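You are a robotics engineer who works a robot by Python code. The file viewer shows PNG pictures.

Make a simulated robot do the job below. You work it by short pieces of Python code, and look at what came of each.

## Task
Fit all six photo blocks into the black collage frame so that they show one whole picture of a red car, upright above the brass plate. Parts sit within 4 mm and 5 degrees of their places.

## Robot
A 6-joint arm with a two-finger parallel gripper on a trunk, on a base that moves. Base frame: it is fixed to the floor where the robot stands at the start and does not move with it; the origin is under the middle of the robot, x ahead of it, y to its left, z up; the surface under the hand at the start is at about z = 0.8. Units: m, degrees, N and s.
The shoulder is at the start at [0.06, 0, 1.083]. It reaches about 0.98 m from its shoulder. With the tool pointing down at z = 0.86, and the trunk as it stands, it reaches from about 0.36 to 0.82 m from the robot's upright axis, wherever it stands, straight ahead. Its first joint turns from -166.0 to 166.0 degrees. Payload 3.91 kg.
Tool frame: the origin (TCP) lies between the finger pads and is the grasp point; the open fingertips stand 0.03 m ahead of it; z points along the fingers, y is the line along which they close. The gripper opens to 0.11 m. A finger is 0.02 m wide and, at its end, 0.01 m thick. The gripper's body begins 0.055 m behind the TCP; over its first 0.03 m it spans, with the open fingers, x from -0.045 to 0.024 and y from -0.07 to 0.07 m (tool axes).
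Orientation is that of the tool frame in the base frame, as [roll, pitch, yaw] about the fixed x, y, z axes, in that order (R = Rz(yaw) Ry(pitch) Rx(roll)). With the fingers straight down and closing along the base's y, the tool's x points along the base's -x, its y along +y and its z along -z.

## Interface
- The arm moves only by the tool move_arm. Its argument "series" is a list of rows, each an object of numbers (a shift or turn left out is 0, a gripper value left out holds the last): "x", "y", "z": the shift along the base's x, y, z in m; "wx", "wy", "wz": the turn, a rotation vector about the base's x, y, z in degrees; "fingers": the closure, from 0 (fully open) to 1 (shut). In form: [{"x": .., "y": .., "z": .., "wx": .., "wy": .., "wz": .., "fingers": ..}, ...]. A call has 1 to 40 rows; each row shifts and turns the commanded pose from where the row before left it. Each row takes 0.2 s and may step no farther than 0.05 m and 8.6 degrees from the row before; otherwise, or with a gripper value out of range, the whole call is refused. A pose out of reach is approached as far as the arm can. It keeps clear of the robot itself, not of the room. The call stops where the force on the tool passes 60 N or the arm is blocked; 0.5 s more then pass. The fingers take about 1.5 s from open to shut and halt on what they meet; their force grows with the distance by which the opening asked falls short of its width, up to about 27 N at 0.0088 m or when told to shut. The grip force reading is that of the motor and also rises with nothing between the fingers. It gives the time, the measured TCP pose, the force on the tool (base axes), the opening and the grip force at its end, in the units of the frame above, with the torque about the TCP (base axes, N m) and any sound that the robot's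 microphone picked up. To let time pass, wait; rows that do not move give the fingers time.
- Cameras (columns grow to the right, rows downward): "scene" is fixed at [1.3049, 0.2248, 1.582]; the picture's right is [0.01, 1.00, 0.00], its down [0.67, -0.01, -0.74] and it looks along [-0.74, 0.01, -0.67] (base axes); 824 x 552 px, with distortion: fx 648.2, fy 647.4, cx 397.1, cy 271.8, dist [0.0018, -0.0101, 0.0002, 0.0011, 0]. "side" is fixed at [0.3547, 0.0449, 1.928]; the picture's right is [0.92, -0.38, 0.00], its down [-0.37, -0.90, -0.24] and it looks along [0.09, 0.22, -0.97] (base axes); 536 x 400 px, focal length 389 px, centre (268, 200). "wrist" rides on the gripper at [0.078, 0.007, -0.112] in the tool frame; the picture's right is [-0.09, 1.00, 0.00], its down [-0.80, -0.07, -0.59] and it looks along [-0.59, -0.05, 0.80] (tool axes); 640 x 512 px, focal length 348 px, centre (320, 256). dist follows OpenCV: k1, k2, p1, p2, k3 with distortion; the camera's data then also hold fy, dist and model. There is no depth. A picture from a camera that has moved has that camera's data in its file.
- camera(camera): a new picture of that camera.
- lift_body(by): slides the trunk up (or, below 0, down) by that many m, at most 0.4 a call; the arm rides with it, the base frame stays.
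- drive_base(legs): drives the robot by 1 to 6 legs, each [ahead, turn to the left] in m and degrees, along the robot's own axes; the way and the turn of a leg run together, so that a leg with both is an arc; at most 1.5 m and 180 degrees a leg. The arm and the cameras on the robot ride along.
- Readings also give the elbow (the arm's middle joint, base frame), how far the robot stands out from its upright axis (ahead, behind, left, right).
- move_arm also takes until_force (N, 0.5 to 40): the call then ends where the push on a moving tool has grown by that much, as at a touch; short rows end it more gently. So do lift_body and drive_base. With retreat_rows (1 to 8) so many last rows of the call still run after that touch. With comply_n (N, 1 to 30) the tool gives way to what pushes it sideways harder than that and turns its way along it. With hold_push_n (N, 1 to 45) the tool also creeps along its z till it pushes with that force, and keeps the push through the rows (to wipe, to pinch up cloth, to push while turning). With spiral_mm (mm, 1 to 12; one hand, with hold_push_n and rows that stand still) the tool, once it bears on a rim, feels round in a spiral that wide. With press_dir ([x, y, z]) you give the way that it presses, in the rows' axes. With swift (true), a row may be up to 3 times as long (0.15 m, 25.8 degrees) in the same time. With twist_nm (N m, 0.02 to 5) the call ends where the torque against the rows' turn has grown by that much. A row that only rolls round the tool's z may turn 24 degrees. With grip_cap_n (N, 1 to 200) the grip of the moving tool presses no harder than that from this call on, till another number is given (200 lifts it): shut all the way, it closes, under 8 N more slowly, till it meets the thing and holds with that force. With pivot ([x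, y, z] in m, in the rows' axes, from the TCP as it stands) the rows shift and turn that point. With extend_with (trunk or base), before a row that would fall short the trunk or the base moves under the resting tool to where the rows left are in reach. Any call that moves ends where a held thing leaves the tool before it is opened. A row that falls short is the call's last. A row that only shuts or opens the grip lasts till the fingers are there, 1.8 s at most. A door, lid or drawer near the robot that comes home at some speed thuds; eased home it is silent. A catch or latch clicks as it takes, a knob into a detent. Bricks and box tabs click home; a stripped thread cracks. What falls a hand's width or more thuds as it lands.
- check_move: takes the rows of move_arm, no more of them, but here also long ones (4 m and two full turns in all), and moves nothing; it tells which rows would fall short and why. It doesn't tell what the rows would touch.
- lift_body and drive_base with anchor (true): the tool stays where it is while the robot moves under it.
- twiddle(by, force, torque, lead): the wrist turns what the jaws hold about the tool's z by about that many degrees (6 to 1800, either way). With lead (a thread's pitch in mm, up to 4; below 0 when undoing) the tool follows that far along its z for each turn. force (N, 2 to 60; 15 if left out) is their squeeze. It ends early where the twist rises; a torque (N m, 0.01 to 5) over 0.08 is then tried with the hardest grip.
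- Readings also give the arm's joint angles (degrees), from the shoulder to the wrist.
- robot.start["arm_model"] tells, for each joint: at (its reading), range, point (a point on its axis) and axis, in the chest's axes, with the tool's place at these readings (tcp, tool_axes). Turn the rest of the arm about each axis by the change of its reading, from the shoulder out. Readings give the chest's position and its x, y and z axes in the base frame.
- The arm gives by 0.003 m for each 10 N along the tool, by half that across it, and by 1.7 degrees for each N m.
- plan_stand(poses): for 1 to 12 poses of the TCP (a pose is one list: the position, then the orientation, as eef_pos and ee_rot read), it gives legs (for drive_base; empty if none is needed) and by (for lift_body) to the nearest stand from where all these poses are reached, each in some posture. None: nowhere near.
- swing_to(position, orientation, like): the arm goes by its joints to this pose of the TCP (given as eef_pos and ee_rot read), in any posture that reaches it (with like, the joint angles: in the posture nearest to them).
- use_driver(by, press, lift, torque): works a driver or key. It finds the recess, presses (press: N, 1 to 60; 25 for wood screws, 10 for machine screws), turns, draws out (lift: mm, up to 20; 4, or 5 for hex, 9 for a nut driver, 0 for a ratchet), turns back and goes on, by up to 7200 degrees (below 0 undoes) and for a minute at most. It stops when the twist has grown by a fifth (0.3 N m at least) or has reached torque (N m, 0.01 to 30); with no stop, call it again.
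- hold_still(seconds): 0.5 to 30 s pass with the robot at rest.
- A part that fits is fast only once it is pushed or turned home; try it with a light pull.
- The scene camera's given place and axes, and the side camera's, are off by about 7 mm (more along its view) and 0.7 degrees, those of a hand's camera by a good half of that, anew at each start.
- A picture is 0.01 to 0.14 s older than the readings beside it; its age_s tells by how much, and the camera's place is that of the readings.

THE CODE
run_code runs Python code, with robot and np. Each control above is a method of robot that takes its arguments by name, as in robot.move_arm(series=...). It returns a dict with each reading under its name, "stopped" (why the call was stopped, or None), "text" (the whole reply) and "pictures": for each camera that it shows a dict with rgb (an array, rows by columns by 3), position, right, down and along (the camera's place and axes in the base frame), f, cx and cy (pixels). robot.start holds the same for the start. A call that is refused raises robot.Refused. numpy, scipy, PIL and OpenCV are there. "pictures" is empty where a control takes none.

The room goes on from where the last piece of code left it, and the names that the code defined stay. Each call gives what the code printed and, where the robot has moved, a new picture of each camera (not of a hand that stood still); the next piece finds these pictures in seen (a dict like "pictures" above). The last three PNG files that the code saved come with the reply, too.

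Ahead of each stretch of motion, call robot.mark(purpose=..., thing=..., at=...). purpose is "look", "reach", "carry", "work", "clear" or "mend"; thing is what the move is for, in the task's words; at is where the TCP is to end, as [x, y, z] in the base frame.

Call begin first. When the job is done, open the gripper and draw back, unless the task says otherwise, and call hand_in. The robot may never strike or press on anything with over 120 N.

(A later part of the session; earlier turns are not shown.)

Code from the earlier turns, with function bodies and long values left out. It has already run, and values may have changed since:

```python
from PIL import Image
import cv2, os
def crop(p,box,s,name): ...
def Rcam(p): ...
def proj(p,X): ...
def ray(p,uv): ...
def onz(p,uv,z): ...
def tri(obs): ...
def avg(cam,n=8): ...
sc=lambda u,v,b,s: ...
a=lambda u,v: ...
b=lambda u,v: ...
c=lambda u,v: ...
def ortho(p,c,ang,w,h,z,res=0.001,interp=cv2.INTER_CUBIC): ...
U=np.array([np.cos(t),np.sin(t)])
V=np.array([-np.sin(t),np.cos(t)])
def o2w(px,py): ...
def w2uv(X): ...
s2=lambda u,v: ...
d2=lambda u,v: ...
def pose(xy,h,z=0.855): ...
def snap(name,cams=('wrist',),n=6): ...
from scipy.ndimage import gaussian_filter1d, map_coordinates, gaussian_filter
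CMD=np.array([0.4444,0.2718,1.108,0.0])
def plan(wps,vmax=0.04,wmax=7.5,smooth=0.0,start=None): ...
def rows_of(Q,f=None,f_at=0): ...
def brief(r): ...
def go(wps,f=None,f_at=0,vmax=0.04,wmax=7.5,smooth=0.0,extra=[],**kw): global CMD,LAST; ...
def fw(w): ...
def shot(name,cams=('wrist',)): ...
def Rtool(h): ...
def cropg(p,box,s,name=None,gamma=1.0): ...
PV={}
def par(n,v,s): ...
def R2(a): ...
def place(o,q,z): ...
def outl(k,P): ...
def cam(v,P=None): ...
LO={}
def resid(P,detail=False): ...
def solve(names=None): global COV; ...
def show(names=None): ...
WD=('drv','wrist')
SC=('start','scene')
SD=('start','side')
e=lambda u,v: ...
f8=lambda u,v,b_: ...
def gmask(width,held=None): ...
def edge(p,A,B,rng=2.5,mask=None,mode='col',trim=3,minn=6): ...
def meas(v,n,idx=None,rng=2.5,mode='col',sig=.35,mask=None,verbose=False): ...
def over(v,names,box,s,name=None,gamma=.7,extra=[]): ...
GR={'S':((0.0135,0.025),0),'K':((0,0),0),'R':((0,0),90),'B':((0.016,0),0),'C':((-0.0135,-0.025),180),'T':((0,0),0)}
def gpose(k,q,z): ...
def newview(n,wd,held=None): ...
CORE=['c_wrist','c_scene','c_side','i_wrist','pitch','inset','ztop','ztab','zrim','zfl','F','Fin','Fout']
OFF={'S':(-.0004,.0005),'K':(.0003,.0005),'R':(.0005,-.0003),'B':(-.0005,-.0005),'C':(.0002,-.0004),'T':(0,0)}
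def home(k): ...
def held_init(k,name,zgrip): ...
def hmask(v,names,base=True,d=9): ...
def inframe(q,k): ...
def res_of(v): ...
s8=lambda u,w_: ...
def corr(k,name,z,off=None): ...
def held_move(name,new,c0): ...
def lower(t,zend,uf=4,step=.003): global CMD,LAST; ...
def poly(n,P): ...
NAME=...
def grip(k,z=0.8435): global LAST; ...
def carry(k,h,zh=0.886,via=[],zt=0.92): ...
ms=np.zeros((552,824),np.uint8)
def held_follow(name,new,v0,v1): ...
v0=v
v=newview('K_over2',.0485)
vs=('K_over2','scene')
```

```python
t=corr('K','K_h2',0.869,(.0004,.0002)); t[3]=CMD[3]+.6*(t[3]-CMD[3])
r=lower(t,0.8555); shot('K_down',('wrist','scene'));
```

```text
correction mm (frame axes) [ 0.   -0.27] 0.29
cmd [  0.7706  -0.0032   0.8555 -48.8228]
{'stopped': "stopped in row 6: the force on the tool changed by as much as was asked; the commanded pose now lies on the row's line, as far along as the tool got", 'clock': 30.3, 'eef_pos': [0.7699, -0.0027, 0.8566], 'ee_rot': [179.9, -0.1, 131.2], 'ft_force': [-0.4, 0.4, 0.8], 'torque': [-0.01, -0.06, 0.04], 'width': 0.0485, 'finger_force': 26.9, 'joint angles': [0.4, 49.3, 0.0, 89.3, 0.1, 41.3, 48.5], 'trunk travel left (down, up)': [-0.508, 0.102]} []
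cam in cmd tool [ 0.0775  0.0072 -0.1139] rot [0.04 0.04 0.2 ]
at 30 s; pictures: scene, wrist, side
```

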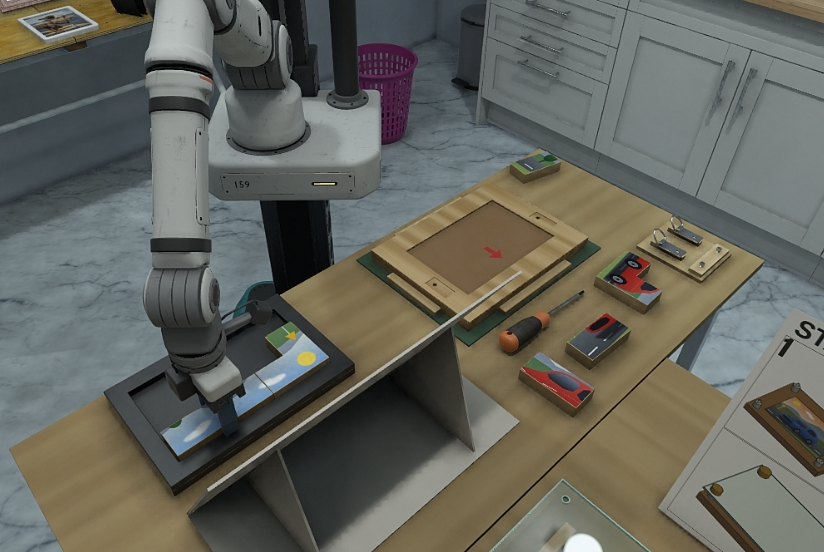

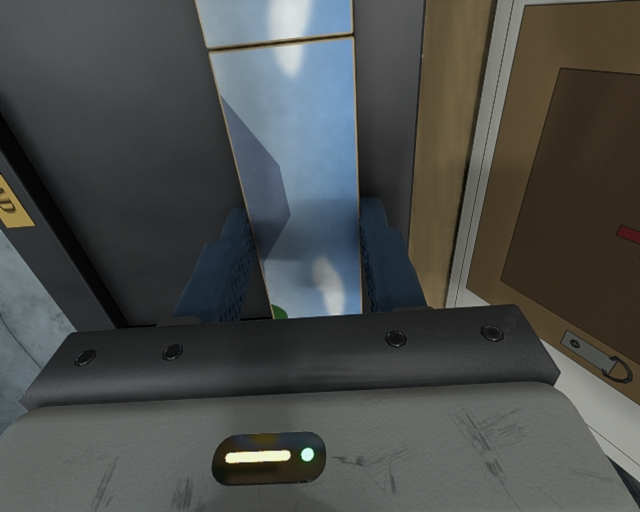

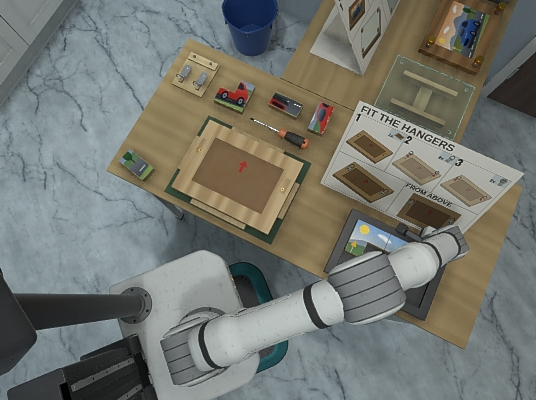

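```python
def leave_to(k0,k,h,via=[],wd=.066,zh=0.885):
    robot.mark(purpose='clear',thing=NAME[k0],at=[CMD[0],CMD[1],0.90])
    gp=gpose(k,PV[k],zh); gp[3]=h+(gp[3]-h+180)%360-180; c0=CMD.copy()
    wp=[[c0[0],c0[1],0.925,c0[3]]]+via+[[gp[0],gp[1],0.92,gp[3]],gp]
    t=robot.check_move(series=rows_of(plan(wp,.045,8.2,.6)))['text']; print(t); assert 'every row is in reach' in t
    r=robot.move_arm(series=[{'fingers':fw(wd)}]); brief(r); assert r['width']>wd-.004
    robot.mark(purpose='reach',thing=NAME[k],at=[gp[0],gp[1],0.8435])
    go(wp,smooth=0.6,vmax=.045,wmax=8.2); shot(k+'_hov',('wrist','scene','side'))
CMD[2]=0.857
leave_to('K','R',120)
v=newview('R_hov',.0666); vs=('R_hov','scene')
for rg in (5,2.5):
    meas(v,'R',sig=.6,rng=rg); solve(['R','v_R_hov'])
par('K_p',home('K'),[.005,.005,2]); meas(vs,'K_p',[0,1,2],sig=.45); solve(['K_p']); print(inframe(PV['K_p'],'K'))
res_of(v); over(v,['R','R_bot'],(0,0,480,340),3,'a.png',.7); print(gpose('R',PV['R'],0.8435)-CMD)
```

```text
every row is in reach
{'stopped': None, 'clock': 30.8, 'eef_pos': [0.7709, -0.0034, 0.8567], 'ee_rot': [179.9, -0.1, 131.2], 'ft_force': [0.3, -0.3, -0.5], 'torque': [0.0, 0.05, -0.02], 'width': 0.0663, 'finger_force': 0.0, 'joint angles': [0.4, 49.3, 0.0, 89.6, 0.1, 41.2, 48.5], 'trunk travel left (down, up)': [-0.508, 0.102]} ['mean force: [-0.26, -0.11, 0.4]']
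cmd [  0.1305   0.5489   0.885  119.3041] 26 rows
{'stopped': None, 'clock': 36.5, 'eef_pos': [0.1323, 0.5482, 0.8866], 'ee_rot': [-179.8, -0.1, -61.0], 'ft_force': [0.5, -0.5, -1.1], 'torque': [0.01, -0.01, -0.01], 'width': 0.0663, 'finger_force': 0.0, 'joint angles': [-94.1, 41.1, 0.0, 100.7, -0.4, 38.2, -24.8], 'trunk travel left (down, up)': [-0.508, 0.102]} []
cam in cmd tool [ 0.0796  0.0064 -0.1148] rot [0.2  0.14 0.24]
cost 187.8 n 670
cost 187.8 n 670
cost 187.6 n 676
[-0.0495232   0.8457891   0.08294474]
[('R', 'e0', [0.1, -0.2]), ('R', 'e1', [-0.4, 0.6]), ('R', 'e2', [0.2, -0.4]), ('R', 'e3', [0.4, -0.1])]
[ 0.0002233   0.00017329 -0.0415      0.02846433]
at 37 s; pictures: scene, wrist, side, a.png
```

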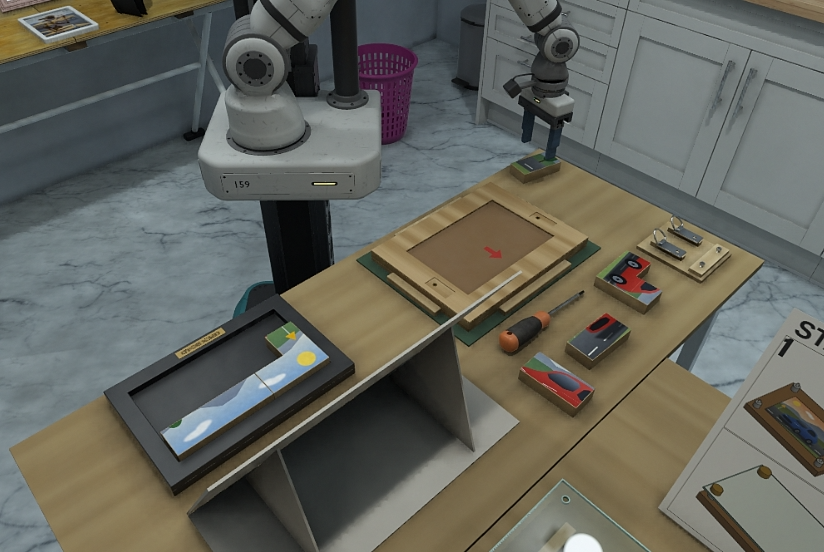

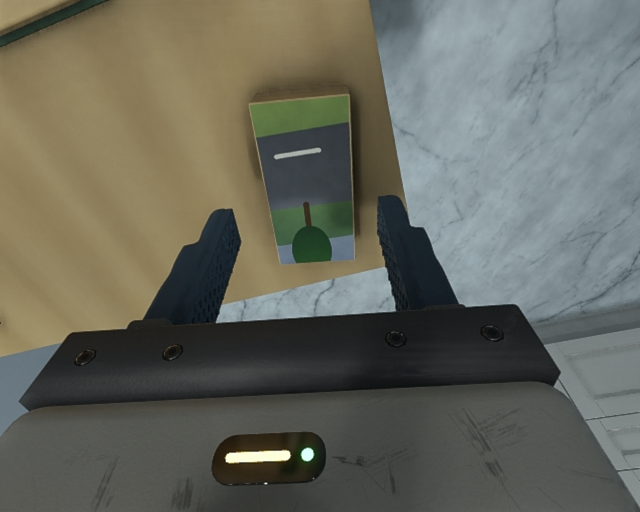

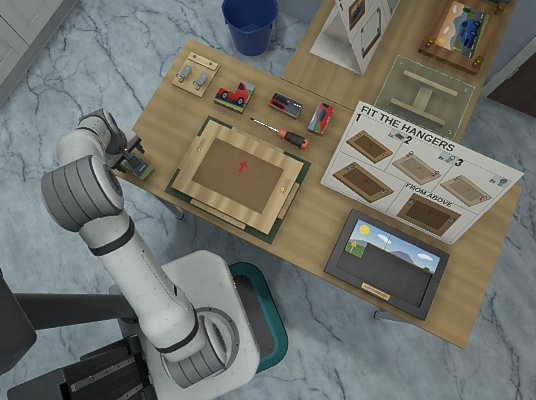

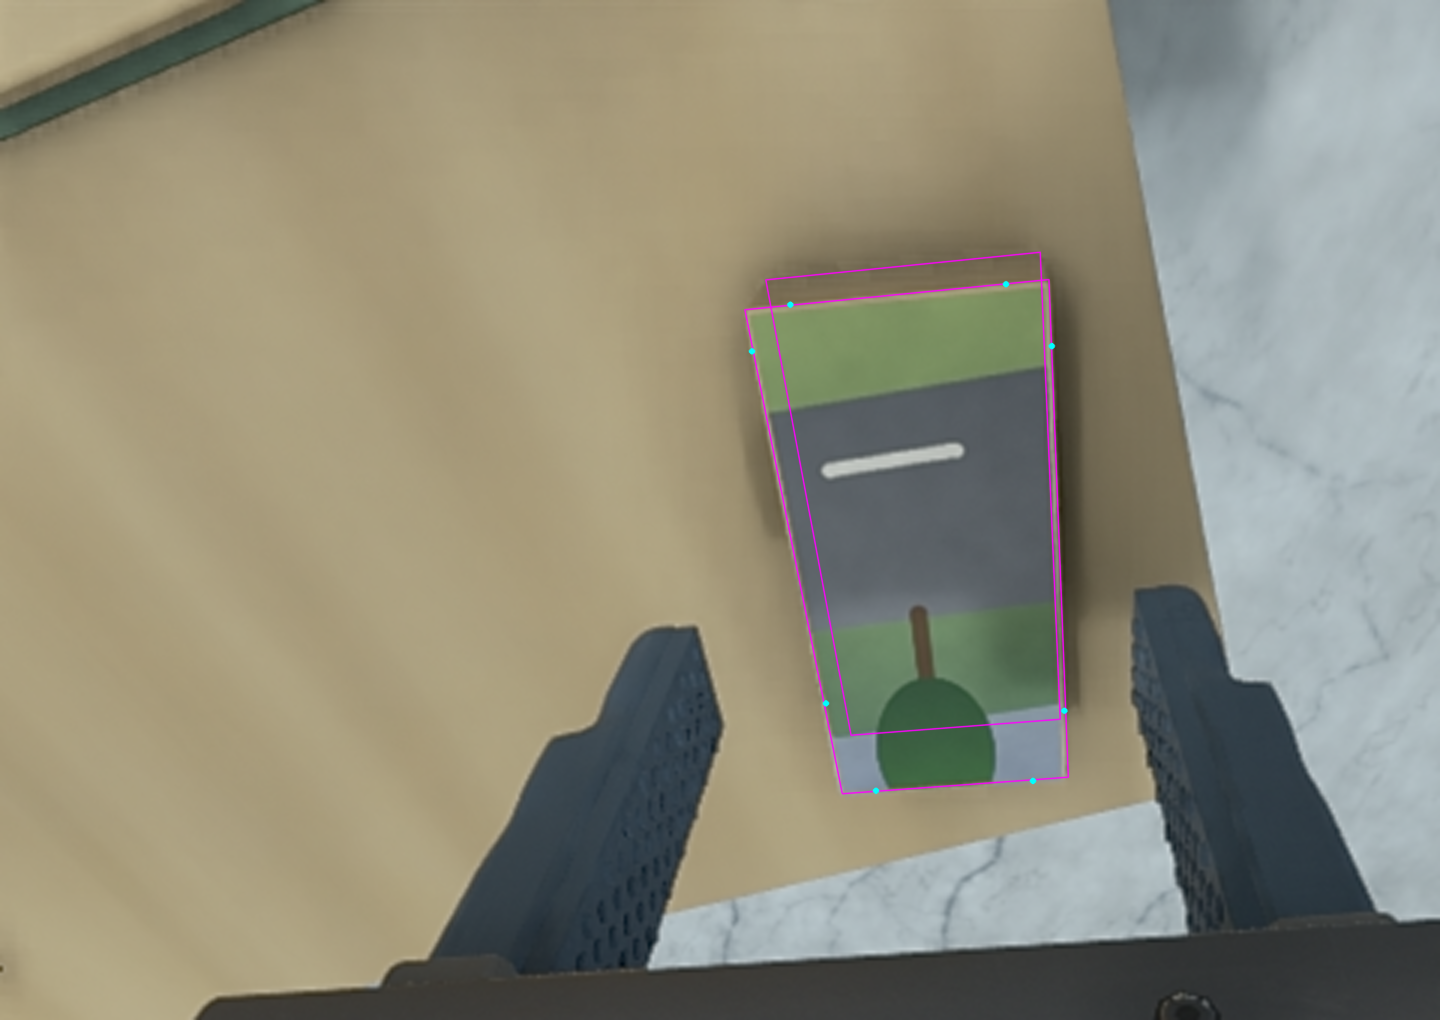

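```python
OFF['R']=(.0003,0.0)
grip('R'); carry('R',42)
v=newview('R_over',.0485); vs=('R_over','scene'); held_init('R','R_h',0.8435)
for rg in (6,3,2.5):
    meas(v,'R_h',[1,2,3],sig=.6,rng=rg); solve(['R_h']); m=hmask(v,['R_h'],d=7)
    meas(v,'K_p',[0,1],sig=.6,rng=min(rg,5),mask=m,mode='dn'); m=hmask(v,['R_h','S_p','K_p'],d=9)
    meas(v,'Fin',[0,1],mode='up',mask=m,rng=rg); meas(v,'Fout',[0,1],mode='up',mask=m,rng=rg)
    solve(['R_h','v_R_over'])
show(); res_of(v); print(inframe(PV['R_h'],'R'))
over(v,['R_h','R_h_bot','S_p','K_p','Fin','Fout'],(100,0,640,340),2.8,'a.png',.55)
over(vs,['R_h','R_h_bot','K_p','Fin','Fout'],(90,320,300,480),6,'c.png',.6)
```

```text
cmd [  0.1308   0.5491   0.8435 119.3326] 5 rows
{'stopped': None, 'clock': 38.0, 'eef_pos': [0.1316, 0.5493, 0.8444], 'ee_rot': [-179.8, -0.1, -61.0], 'ft_force': [1.0, -0.2, -0.1], 'torque': [-0.05, 0.02, 0.01], 'width': 0.0663, 'finger_force': 0.1, 'joint angles': [-94.1, 45.6, 0.0, 100.5, -0.4, 33.8, -24.6], 'trunk travel left (down, up)': [-0.508, 0.102]} []
{'stopped': None, 'clock': 39.2, 'eef_pos': [0.1313, 0.5493, 0.844], 'ee_rot': [-179.8, -0.1, -61.0], 'ft_force': [-0.1, 0.0, 0.3], 'torque': [0.06, -0.01, 0.0], 'width': 0.048, 'finger_force': 26.5, 'joint angles': [-94.2, 45.7, 0.0, 100.5, -0.4, 33.8, -24.6], 'trunk travel left (down, up)': [-0.508, 0.102]} ['mean force: [-0.03, 0.09, 0.57]']
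cam in cmd tool [ 0.0795  0.0076 -0.1145] rot [0.26 0.13 0.39]
every row is in reach
cmd [ 0.7472 -0.092   0.886  41.2944] 28 rows
{'stopped': None, 'clock': 45.4, 'eef_pos': [0.7471, -0.0953, 0.8863], 'ee_rot': [-180.0, 0.2, -138.5], 'ft_force': [-0.4, -0.1, 0.3], 'torque': [0.0, 0.02, 0.01], 'width': 0.048, 'finger_force': 26.6, 'joint angles': [9.4, 44.8, 0.0, 93.2, 0.3, 41.9, -51.1], 'trunk travel left (down, up)': [-0.508, 0.102]} []
cam in cmd tool [ 0.0809  0.0046 -0.1117] rot [-0.01 -0.15  0.01]
cost 188.5 n 680
cost 191.3 n 690
cost 191.4 n 690
cost 192.9 n 690
cost 191.3 n 690
cost 192.8 n 690
R_h [  0.7487  -0.0938 -48.8832   0.8636  -0.0155   0.0098] +- [0.0075 0.0066 0.2286 0.0005 0.1971 0.1998]
v_R_over [-0.0002  0.0003  0.     -0.0335  0.025  -0.0744] +- [0.0003 0.0003 0.0003 0.07   0.0642 0.0544]
[('R_h', 'e1', [0.1, 0.6]), ('R_h', 'e3', [0.6, 0.1]), ('K_p', 'e0', [0.1, -0.2]), ('Fin', 'e0', [0.3, 0.0]), ('Fin', 'e1', [0.1, 0.2]), ('Fout', 'e0', [-0.1, -0.2]), ('Fout', 'e1', [-0.0, -0.1])]
[ 2.66741412 -0.03749854 -0.1776032 ]
at 45 s; pictures: scene, wrist, side, a.png, c.png
```

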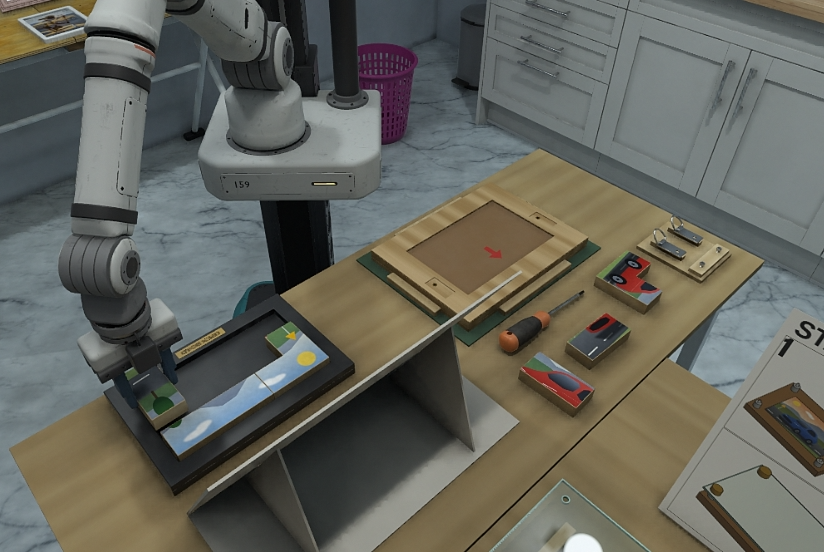

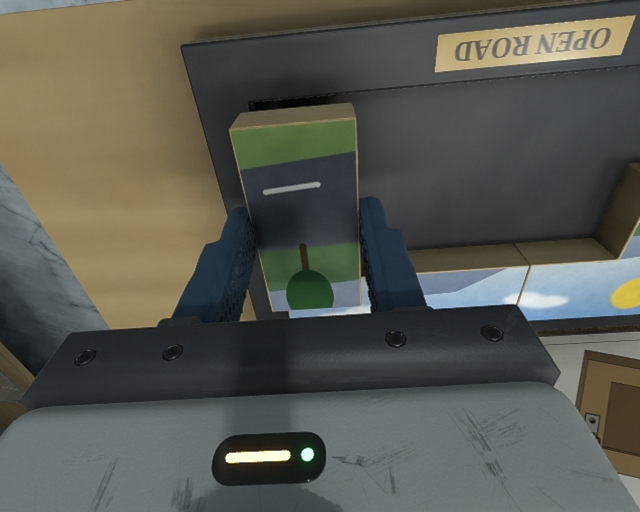

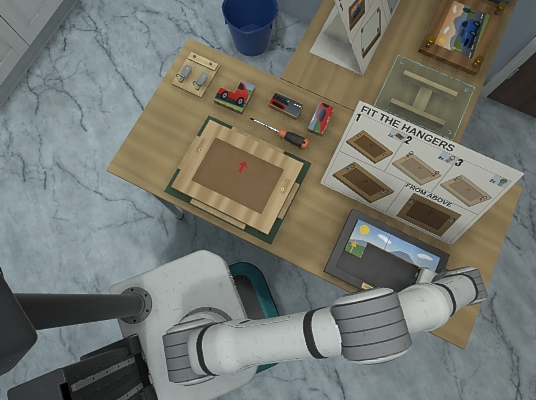

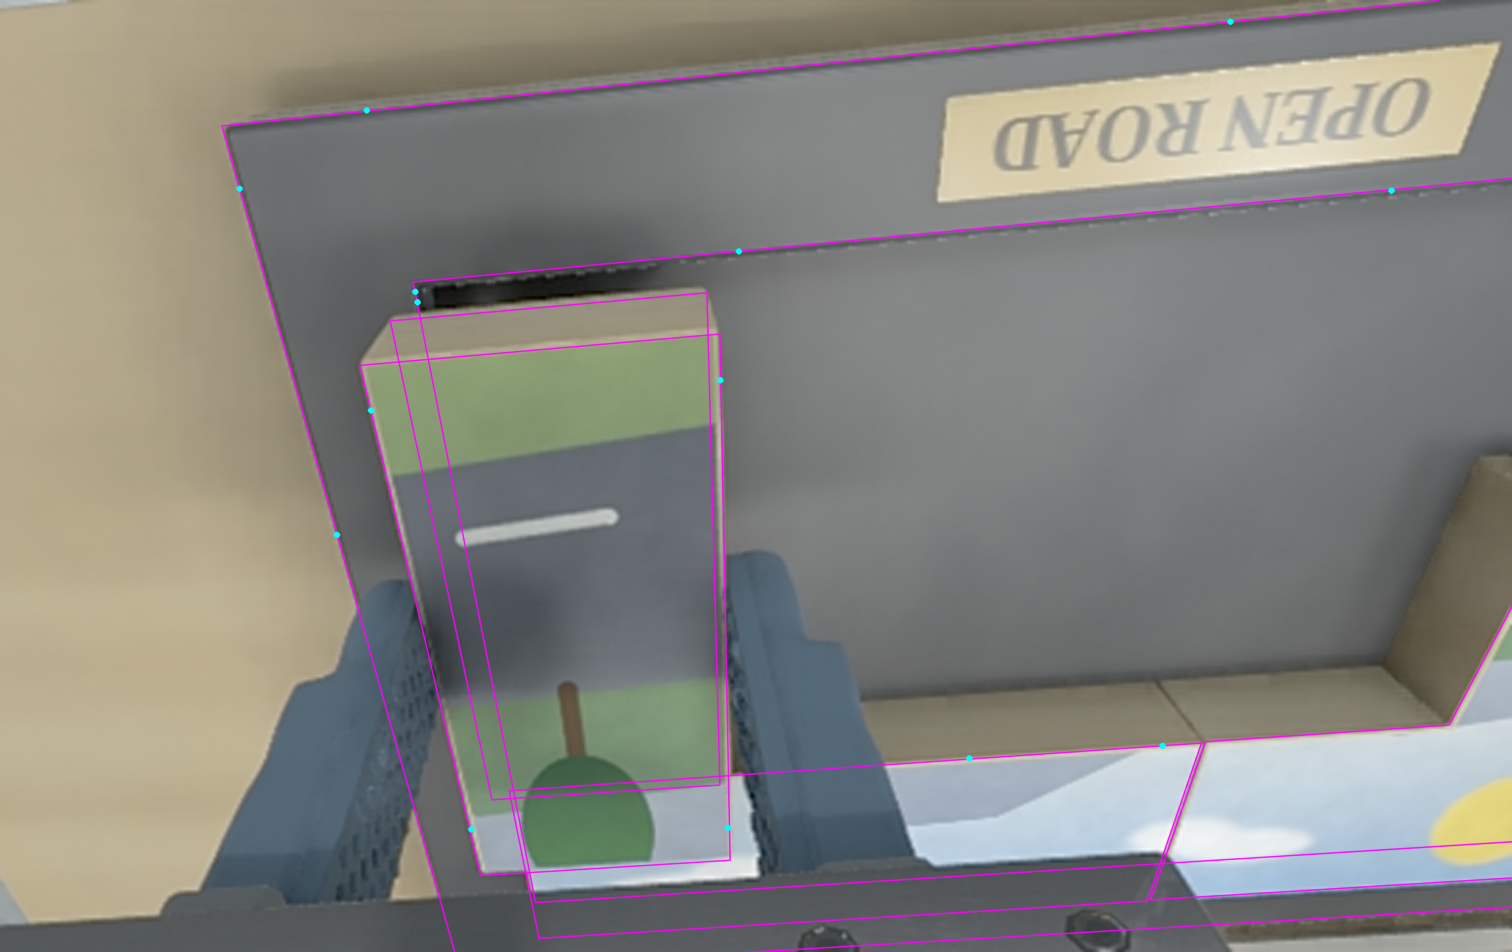

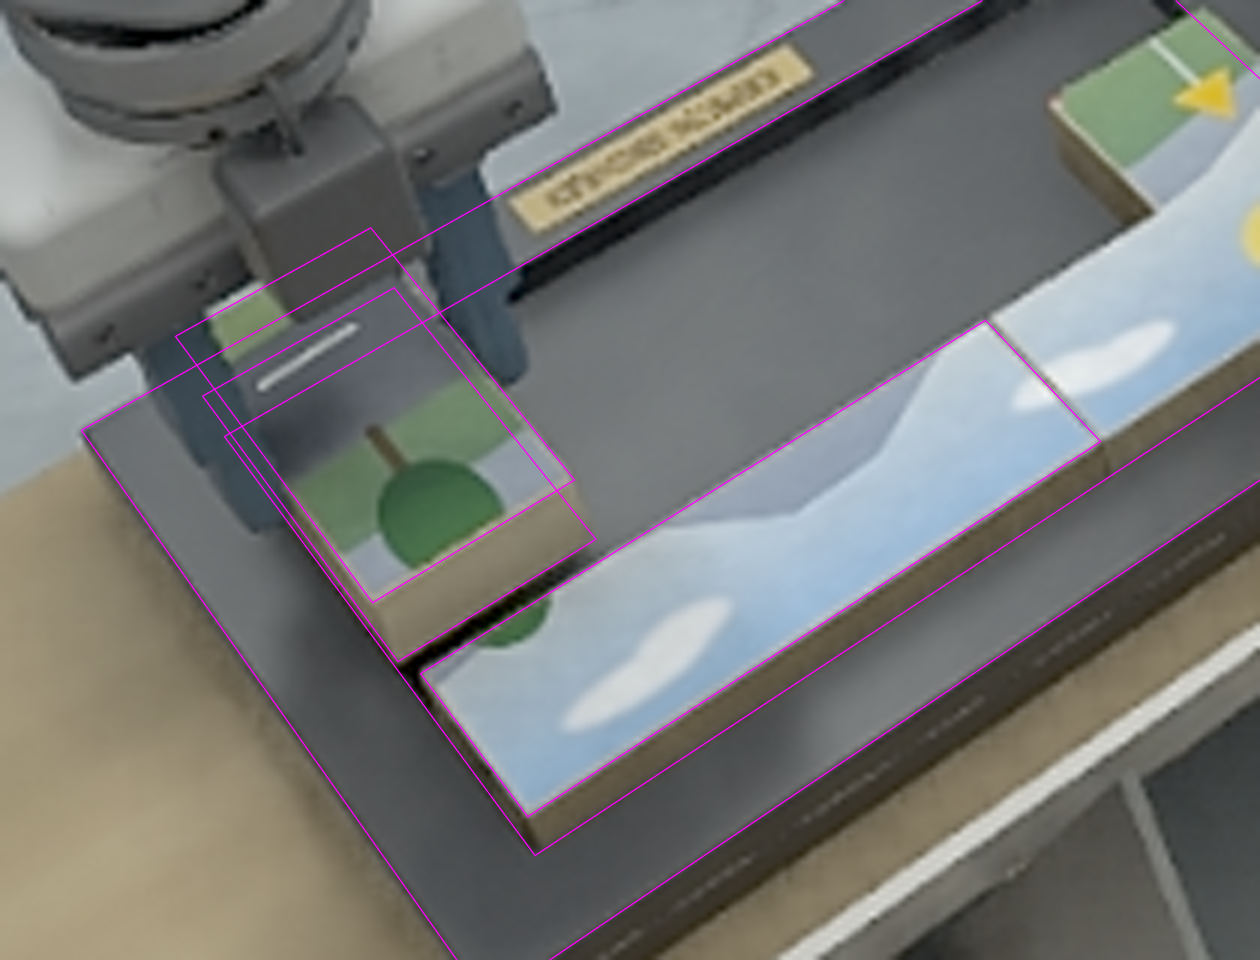

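```python
meas(v,'R_h_bot',[0],sig=.6,rng=4,mode='dn'); solve(['R_h']); meas(v,'R_h',[0],sig=.6,rng=2,mode='dn'); meas(v,'R_h',[1,3],sig=.6,rng=2,mode='dn'); meas(vs,'R_h',[2],sig=.45,rng=2); meas(vs,'R_h_bot',[2],sig=.45,rng=2,mode='dn')
meas(v,'S_p',[2],sig=.6,rng=2,mode='dn'); meas(vs,'K_p',[0,1,2],sig=.45,rng=2,mode='dn')
solve(); show(CORE+['R_h']); res_of(v); res_of(vs); d=inframe(PV['R_h'],'R'); print(d,inframe(PV['K_p'],'K'),inframe(PV['S_p'],'S')); assert np.abs(d).max()<4
go([corr('R','R_h',0.8705,(.0002,0.0))],vmax=.012)
shot('R_over2',('wrist','scene')); v0=v; v=newview('R_over2',.0485); vs=('R_over2','scene'); held_follow('R_h','R_h2',v0,v)
def copy_held(n0,n1,v0,v1):
    for (vv,n,i),val in list(LO.items()):
        if vv==v0 and n in(n0,n0+'_bot'): LO[(v1,n.replace(n0,n1),i)]=val
    p0=cam(v0);p1=cam(v1); m=np.zeros((512,640),np.uint8); cv2.fillPoly(m,[proj(p0,poly(n0,PV)).round().astype(np.int32)],1); m=cv2.erode(m,np.ones((9,9),np.uint8))&(1-p0['mask'])
    f=lambda p:(lambda g:(g-gaussian_filter(g,2)).astype(np.float32))(np.log(p['fl'].mean(2)+5))
    cc,Wp=cv2.findTransformECC(f(p0),f(p1),np.eye(2,3,dtype=np.float32),cv2.MOTION_TRANSLATION,(3,50,1e-5),m,1); print('slip px',Wp[:,2].round(2),round(cc,2))
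copy_held('R_h','R_h2',v0,v)
for rg in (5,2.5):
    m=hmask(v,['R_h2'],d=7); meas(v,'K_p',[0],sig=.6,rng=rg,mask=m,mode='dn'); meas(v,'S_p',[2],sig=.6,rng=rg,mode='dn'); m=hmask(v,['R_h2','S_p','K_p'],d=9)
    meas(v,'Fin',[0],mode='up',mask=m,rng=rg); meas(v,'Fout',[0,1],mode='up',mask=m,rng=rg)
    solve(['R_h2','v_R_over2'])
show(); res_of(v); print(inframe(PV['R_h2'],'R'))
Image.fromarray(np.vstack([over(v,['R_h2','R_h2_bot','Fin'],(190,70,390,140),7,None,.5),cropg(cam(v),(190,70,390,140),7,None,.5)])).save('a.png')
```

```text
cost 191.3 n 692
cost 241.3 n 706
c_wrist [ 0.0062 -0.0049 -0.0046  0.0763  0.0836  0.1718] +- [0.0003 0.0003 0.0004 0.0603 0.0594 0.0455]
c_scene [ 0.0054  0.0007  0.0027 -0.4144  0.3674  0.0927] +- [0.0017 0.0013 0.0012 0.0664 0.0836 0.0458]
c_side [-0.0018  0.0047 -0.0053  0.2924  0.0661 -0.0781] +- [0.0037 0.0036 0.0012 0.1763 0.1728 0.0648]
i_wrist [ 0.0627 -0.1631 -0.548   0.    ] +- [0.2709 0.316  0.3435 0.0004]
pitch [0.0499] +- [0.0001]
inset [0.0005] +- [0.0001]
ztop [0.8216] +- [0.0004]
ztab [0.7991] +- [0.0004]
zrim [0.8233] +- [0.0004]
zfl [0.8122] +- [0.0004]
F [  0.6997  -0.0003 -48.7479] +- [0.0003 0.0003 0.0548]
Fin [0.2521 0.1521] +- [0.0003 0.0002]
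Fout [0.3013 0.2017] +- [0.0004 0.0003]
zpl [0.8359] +- [0.0004]
R_h [  0.748   -0.0944 -48.692    0.8633   0.0056  -0.0058] +- [0.0004 0.0004 0.2311 0.0005 0.1848 0.1977]
[('K_p', 'e0', [0.0, -0.3]), ('Fin', 'e0', [0.2, -0.0]), ('Fin', 'e1', [0.1, 0.1]), ('Fout', 'e0', [-0.1, -0.1]), ('Fout', 'e1', [-0.0, -0.1]), ('R_h_bot', 'e0', [-0.0, -0.1]), ('R_h', 'e0', [-0.0, -0.0]), ('R_h', 'e1', [0.2, 0.1]), ('R_h', 'e3', [0.1, 0.1]), ('S_p', 'e2', [0.3, 0.2])]
[('R_h', 'e2', [0.9, -0.3]), ('R_h_bot', 'e2', [-0.5, -0.4]), ('K_p', 'e0', [-0.0, -0.2]), ('K_p', 'e1', [-0.0, -0.0]), ('K_p', 'e2', [-0.1, -0.2])]
[ 2.57129472 -0.74797922  0.05590524] [0.00145248 0.68140296 0.06043489] [0.46443669 0.46504463 0.03064724]
correction mm (frame axes) [-2.37  0.75] -0.06
cmd [ 0.7462 -0.0898  0.8705 41.2385] 4 rows
{'stopped': None, 'clock': 46.7, 'eef_pos': [0.7473, -0.0924, 0.8712], 'ee_rot': [-180.0, 0.2, -139.1], 'ft_force': [0.3, 0.0, -0.5], 'torque': [0.02, 0.01, -0.02], 'width': 0.048, 'finger_force': 26.6, 'joint angles': [9.1, 46.1, 0.0, 93.4, 0.3, 40.3, -50.2], 'trunk travel left (down, up)': [-0.508, 0.102]} []
cam in cmd tool [ 0.0797  0.0051 -0.1124] rot [-0.04 -0.16  0.41]
slip px [0.01 0.01] 0.99
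cost 195.1 n 724
cost 195.1 n 724
R_h2 [  0.7473  -0.091  -49.1767   0.8484   0.0116  -0.0015] +- [0.0002 0.0002 0.2271 0.0005 0.1442 0.1494]
v_R_over2 [ 0.0004 -0.0002  0.0002  0.0089  0.0201 -0.01  ] +- [0.0003 0.0002 0.0002 0.0699 0.063  0.0512]
[('R_h2_bot', 'e0', [0.0, -0.0]), ('R_h2', 'e0', [0.0, -0.0]), ('R_h2', 'e1', [0.2, 0.1]), ('R_h2', 'e3', [0.1, 0.2]), ('K_p', 'e0', [0.1, -0.3]), ('S_p', 'e2', [0.3, 0.1]), ('Fin', 'e0', [0.1, -0.0]), ('Fout', 'e0', [-0.1, 0.0]), ('Fout', 'e1', [-0.1, -0.0])]
[-0.44515027  0.985824   -0.42883625]
at 47 s; pictures: scene, wrist, side, a.png
```

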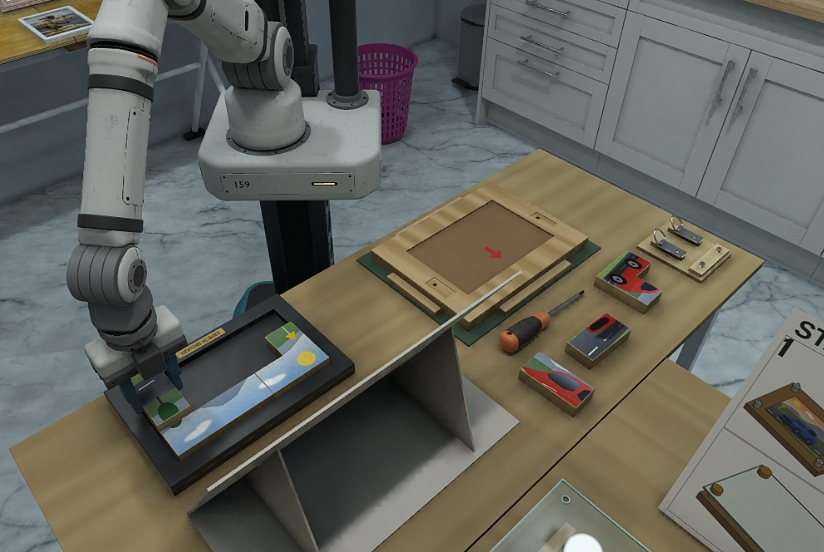

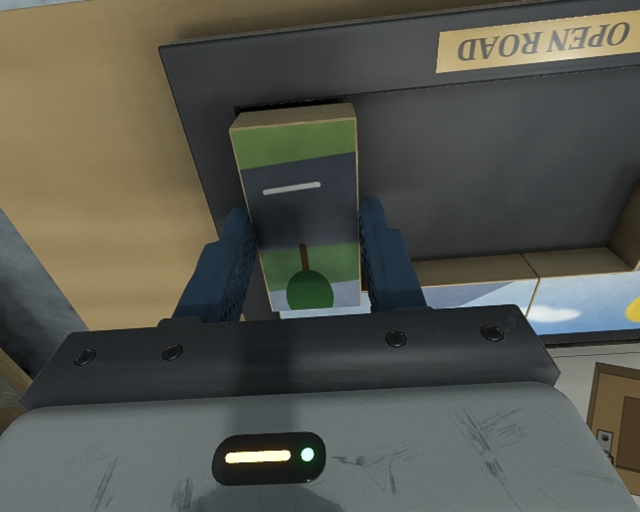

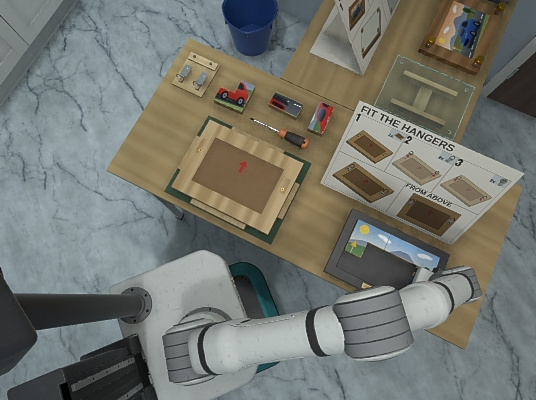

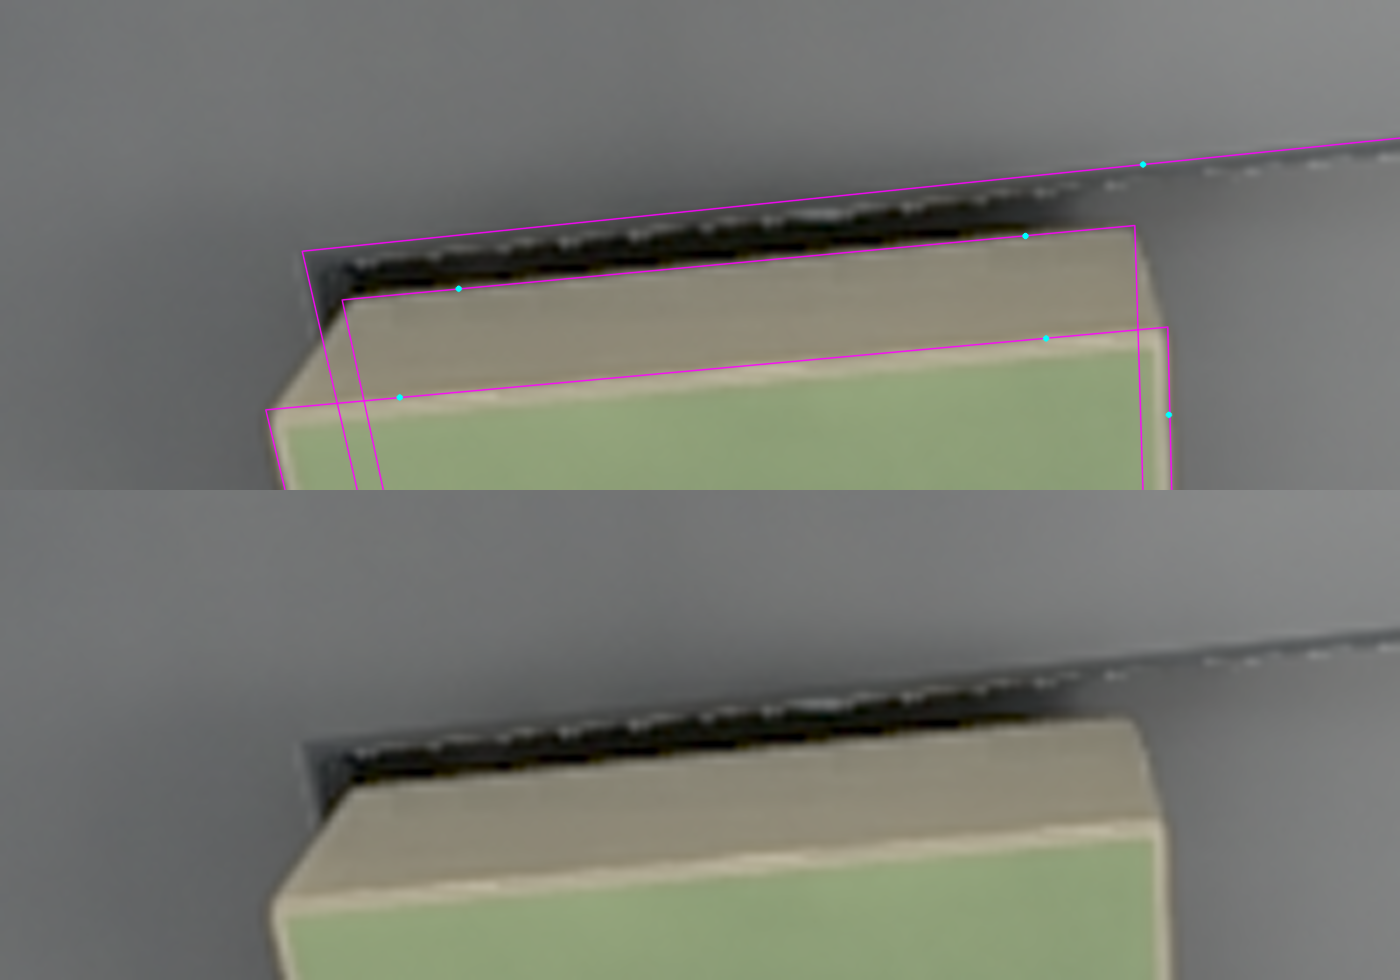

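```python
t=corr('R','R_h2',0.869,(.0001,.0005)); t[3]=CMD[3]+.7*(t[3]-CMD[3])
r=lower(t,0.856); shot('R_down',('wrist','scene'));
```

```text
correction mm (frame axes) [ 0.55 -0.5 ] 0.43
cmd [ 0.7462 -0.0905  0.856  41.5387]
{'stopped': "stopped in row 6: the force on the tool changed by as much as was asked; the commanded pose now lies on the row's line, as far along as the tool got", 'clock': 48.6, 'eef_pos': [0.7473, -0.0924, 0.8585], 'ee_rot': [-179.9, 0.1, -138.5], 'ft_force': [-0.5, -0.4, 1.2], 'torque': [-0.09, 0.01, -0.02], 'width': 0.048, 'finger_force': 27.0, 'joint angles': [9.1, 47.4, 0.0, 93.3, 0.1, 39.2, -50.7], 'trunk travel left (down, up)': [-0.508, 0.102]} []
cam in cmd tool [ 0.0801  0.004  -0.1145] rot [ 0.06 -0.04  0.22]
at 49 s; pictures: scene, wrist, side
```

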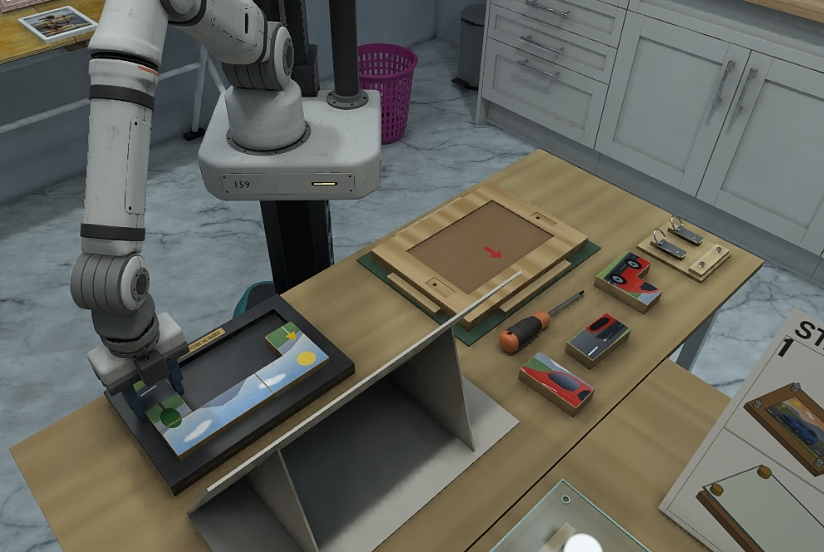

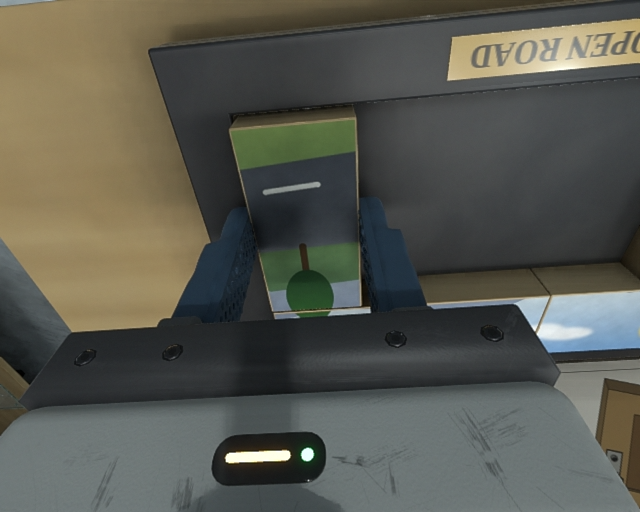

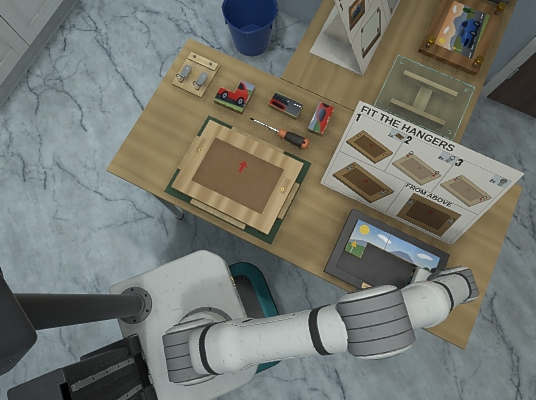

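```python
CMD[2]=0.8578
bd={}
for k,(u_,v_) in {'tl':((521,271.5),(359.5,100.5)),'tr':((208,489),(523.5,173)),'br':((188,513),(451,244))}.items():
    bd[k],e_=tri([(cam(SC),u_),(cam(SD),v_)]); print(k,w2uv(bd[k]).round(3),bd[k][2].round(3),e_)
bd['bl'],e_=tri([(cam(WD),(340,231)),(cam(SD),d2(572,308))]); print(w2uv(bd['bl']).round(3),bd['bl'][2],e_)
bd['foot']=onz(cam(SC),(518,423),.803); print('foot',w2uv(bd['foot']))
from scipy.spatial import cKDTree
ss,tt=np.meshgrid(np.linspace(0,1,85),np.linspace(0,1,62)); BP=(bd['bl']+ss[...,None]*(bd['tr']-bd['tl'])+tt[...,None]*(bd['tl']-bd['bl'])).reshape(-1,3); KD=cKDTree(BP)
def box(x,y,z,st=.01): return np.stack(np.meshgrid(*[np.linspace(a_,b_,int(abs(b_-a_)/st)+2) for a_,b_ in(x,y,z)]),-1).reshape(-1,3)
cyl=np.array([(.052*np.cos(t_),.052*np.sin(t_),z) for t_ in np.linspace(0,6.28,24) for z in np.linspace(-.11,-.26,12)])
HP=np.vstack([box((-.01,.01),(-.05,.05),(.03,-.055)),box((-.024,.024),(-.06,.06),(-.055,-.11)),box((-.047,0),(-.017,.017),(-.055,-.11)),box((.03,.12),(-.03,.03),(-.095,-.16)),cyl])
def clear(Q,k=None):
    H=HP
    if k:
        g,dh=GR[k]; o=(outl(k,PV)-g)@R2(-dh).T; o=np.vstack([o+(np.roll(o,-1,0)-o)*t_ for t_ in np.linspace(0,1,8)]); H=np.vstack([HP]+[np.c_[-o[:,0],o[:,1],np.full(len(o),z)] for z in(.02,.045)])
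    return np.array([KD.query(q[:3]+H@Rtool(q[3]).T)[0].min() for q in Q])
def uvw(u,v_,z,h): xy=np.array([.5,.35])+u*U+v_*V; return [xy[0],xy[1],z,h]
gp=gpose('B',PV['B'],.885); c0=CMD.copy(); print(w2uv(c0),w2uv(gp),gp)
via=[uvw(0.03,-0.005,.925,100)]
Q=plan([[c0[0],c0[1],0.925,c0[3]]]+via+[[gp[0],gp[1],0.92,gp[3]],gp],.045,8.2,.6); print(clear(Q).round(3))
for k in 'BCT': g_=gpose(k,PV[k],.8435); print(k,g_,w2uv(g_),clear([g_,g_+[0,0,.04,0],g_+[0,0,.08,0]],k))
```

```text
tl [0.131 0.203] 1.062 [array([-0.5,  0.2]), array([-0.1, -0.2])]
tr [0.549 0.196] 1.062 [array([-0.3,  0. ]), array([-0.1, -0.1])]
br [0.546 0.048] 0.804 [array([-0.4,  0.1]), array([-0.1, -0.1])]
[0.129 0.055] 0.8022336433536912 [array([-0.2, -0.1]), array([ 0. , -0.1])]
foot [0.13535601 0.24533135]
[ 0.49209148 -0.11180572] [-0.08838825  0.23588965] [  0.61615689   0.57352625   0.885      129.11249061]
[0.152 0.154 0.162 0.168 0.16  0.148 0.137 0.125 0.114 0.103 0.093 0.082 0.073 0.08  0.086 0.096 0.09  0.061 0.063 0.084 0.097 0.1   0.101]
B [  0.61615689   0.57352625   0.8435     129.11249061] [-0.08838825  0.23588965] [0.10393067 0.10097673 0.10063689]
C [  0.46311378   0.65256277   0.8435     132.70254272] [-0.24952966  0.17504221] [0.25918385 0.25940054 0.25998692]
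T [ 0.70904404  0.47766378  0.8435     43.55711701] [0.04500509 0.24077374] [0.04186473 0.0418653  0.03739825]
at 49 s; pictures: none, as the robot has not moved
```

```python
leave_to('R','B',129,via=[uvw(0.02,-0.01,.925,100)])
v=newview('B_hov',.0666); vs=('B_hov','scene')
for rg in (5,2.5):
    meas(v,'B',sig=.6,rng=rg); solve(['B','v_B_hov'])
par('R_p',home('R'),[.005,.005,2]); meas(vs,'R_p',[0,1,3],sig=.45,rng=2); solve(['R_p']); print(inframe(PV['R_p'],'R'))
res_of(v); over(v,['B','B_bot'],(0,0,640,340),2.4,'a.png',.7); print(gpose('B',PV['B'],0.8435)-CMD)
```

```text
every row is in reach
{'stopped': None, 'clock': 49.3, 'eef_pos': [0.7449, -0.0921, 0.8577], 'ee_rot': [-179.9, 0.1, -138.5], 'ft_force': [0.9, -0.1, -0.2], 'torque': [0.0, 0.0, 0.01], 'width': 0.0661, 'finger_force': 0.1, 'joint angles': [9.1, 47.3, 0.0, 93.5, 0.1, 39.1, -50.7], 'trunk travel left (down, up)': [-0.508, 0.102]} ['mean force: [0.44, -0.04, 0.39]']
cmd [  0.6162   0.5735   0.885  129.1125] 22 rows
{'stopped': None, 'clock': 54.1, 'eef_pos': [0.6175, 0.5727, 0.8848], 'ee_rot': [179.7, -0.2, -51.1], 'ft_force': [-0.2, -1.2, -0.6], 'torque': [0.03, 0.01, -0.02], 'width': 0.0661, 'finger_force': 0.0, 'joint angles': [-52.0, 65.0, 0.0, 51.0, -0.1, 64.3, -76.7], 'trunk travel left (down, up)': [-0.508, 0.102]} []
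cam in cmd tool [ 0.08    0.0067 -0.1135] rot [-0.21  0.06  0.51]
cost 206.6 n 732
cost 205.4 n 732
cost 203.5 n 738
[-0.07493282  0.2342759   0.13283937]
[('B', 'e0', [0.6, -0.2]), ('B', 'e1', [0.3, 0.6]), ('B', 'e2', [0.8, -0.1]), ('B', 'e3', [0.3, 0.8])]
[-0.00001653  0.00030213 -0.0415     -0.65996114]
at 54 s; pictures: scene, wrist, side, a.png
```

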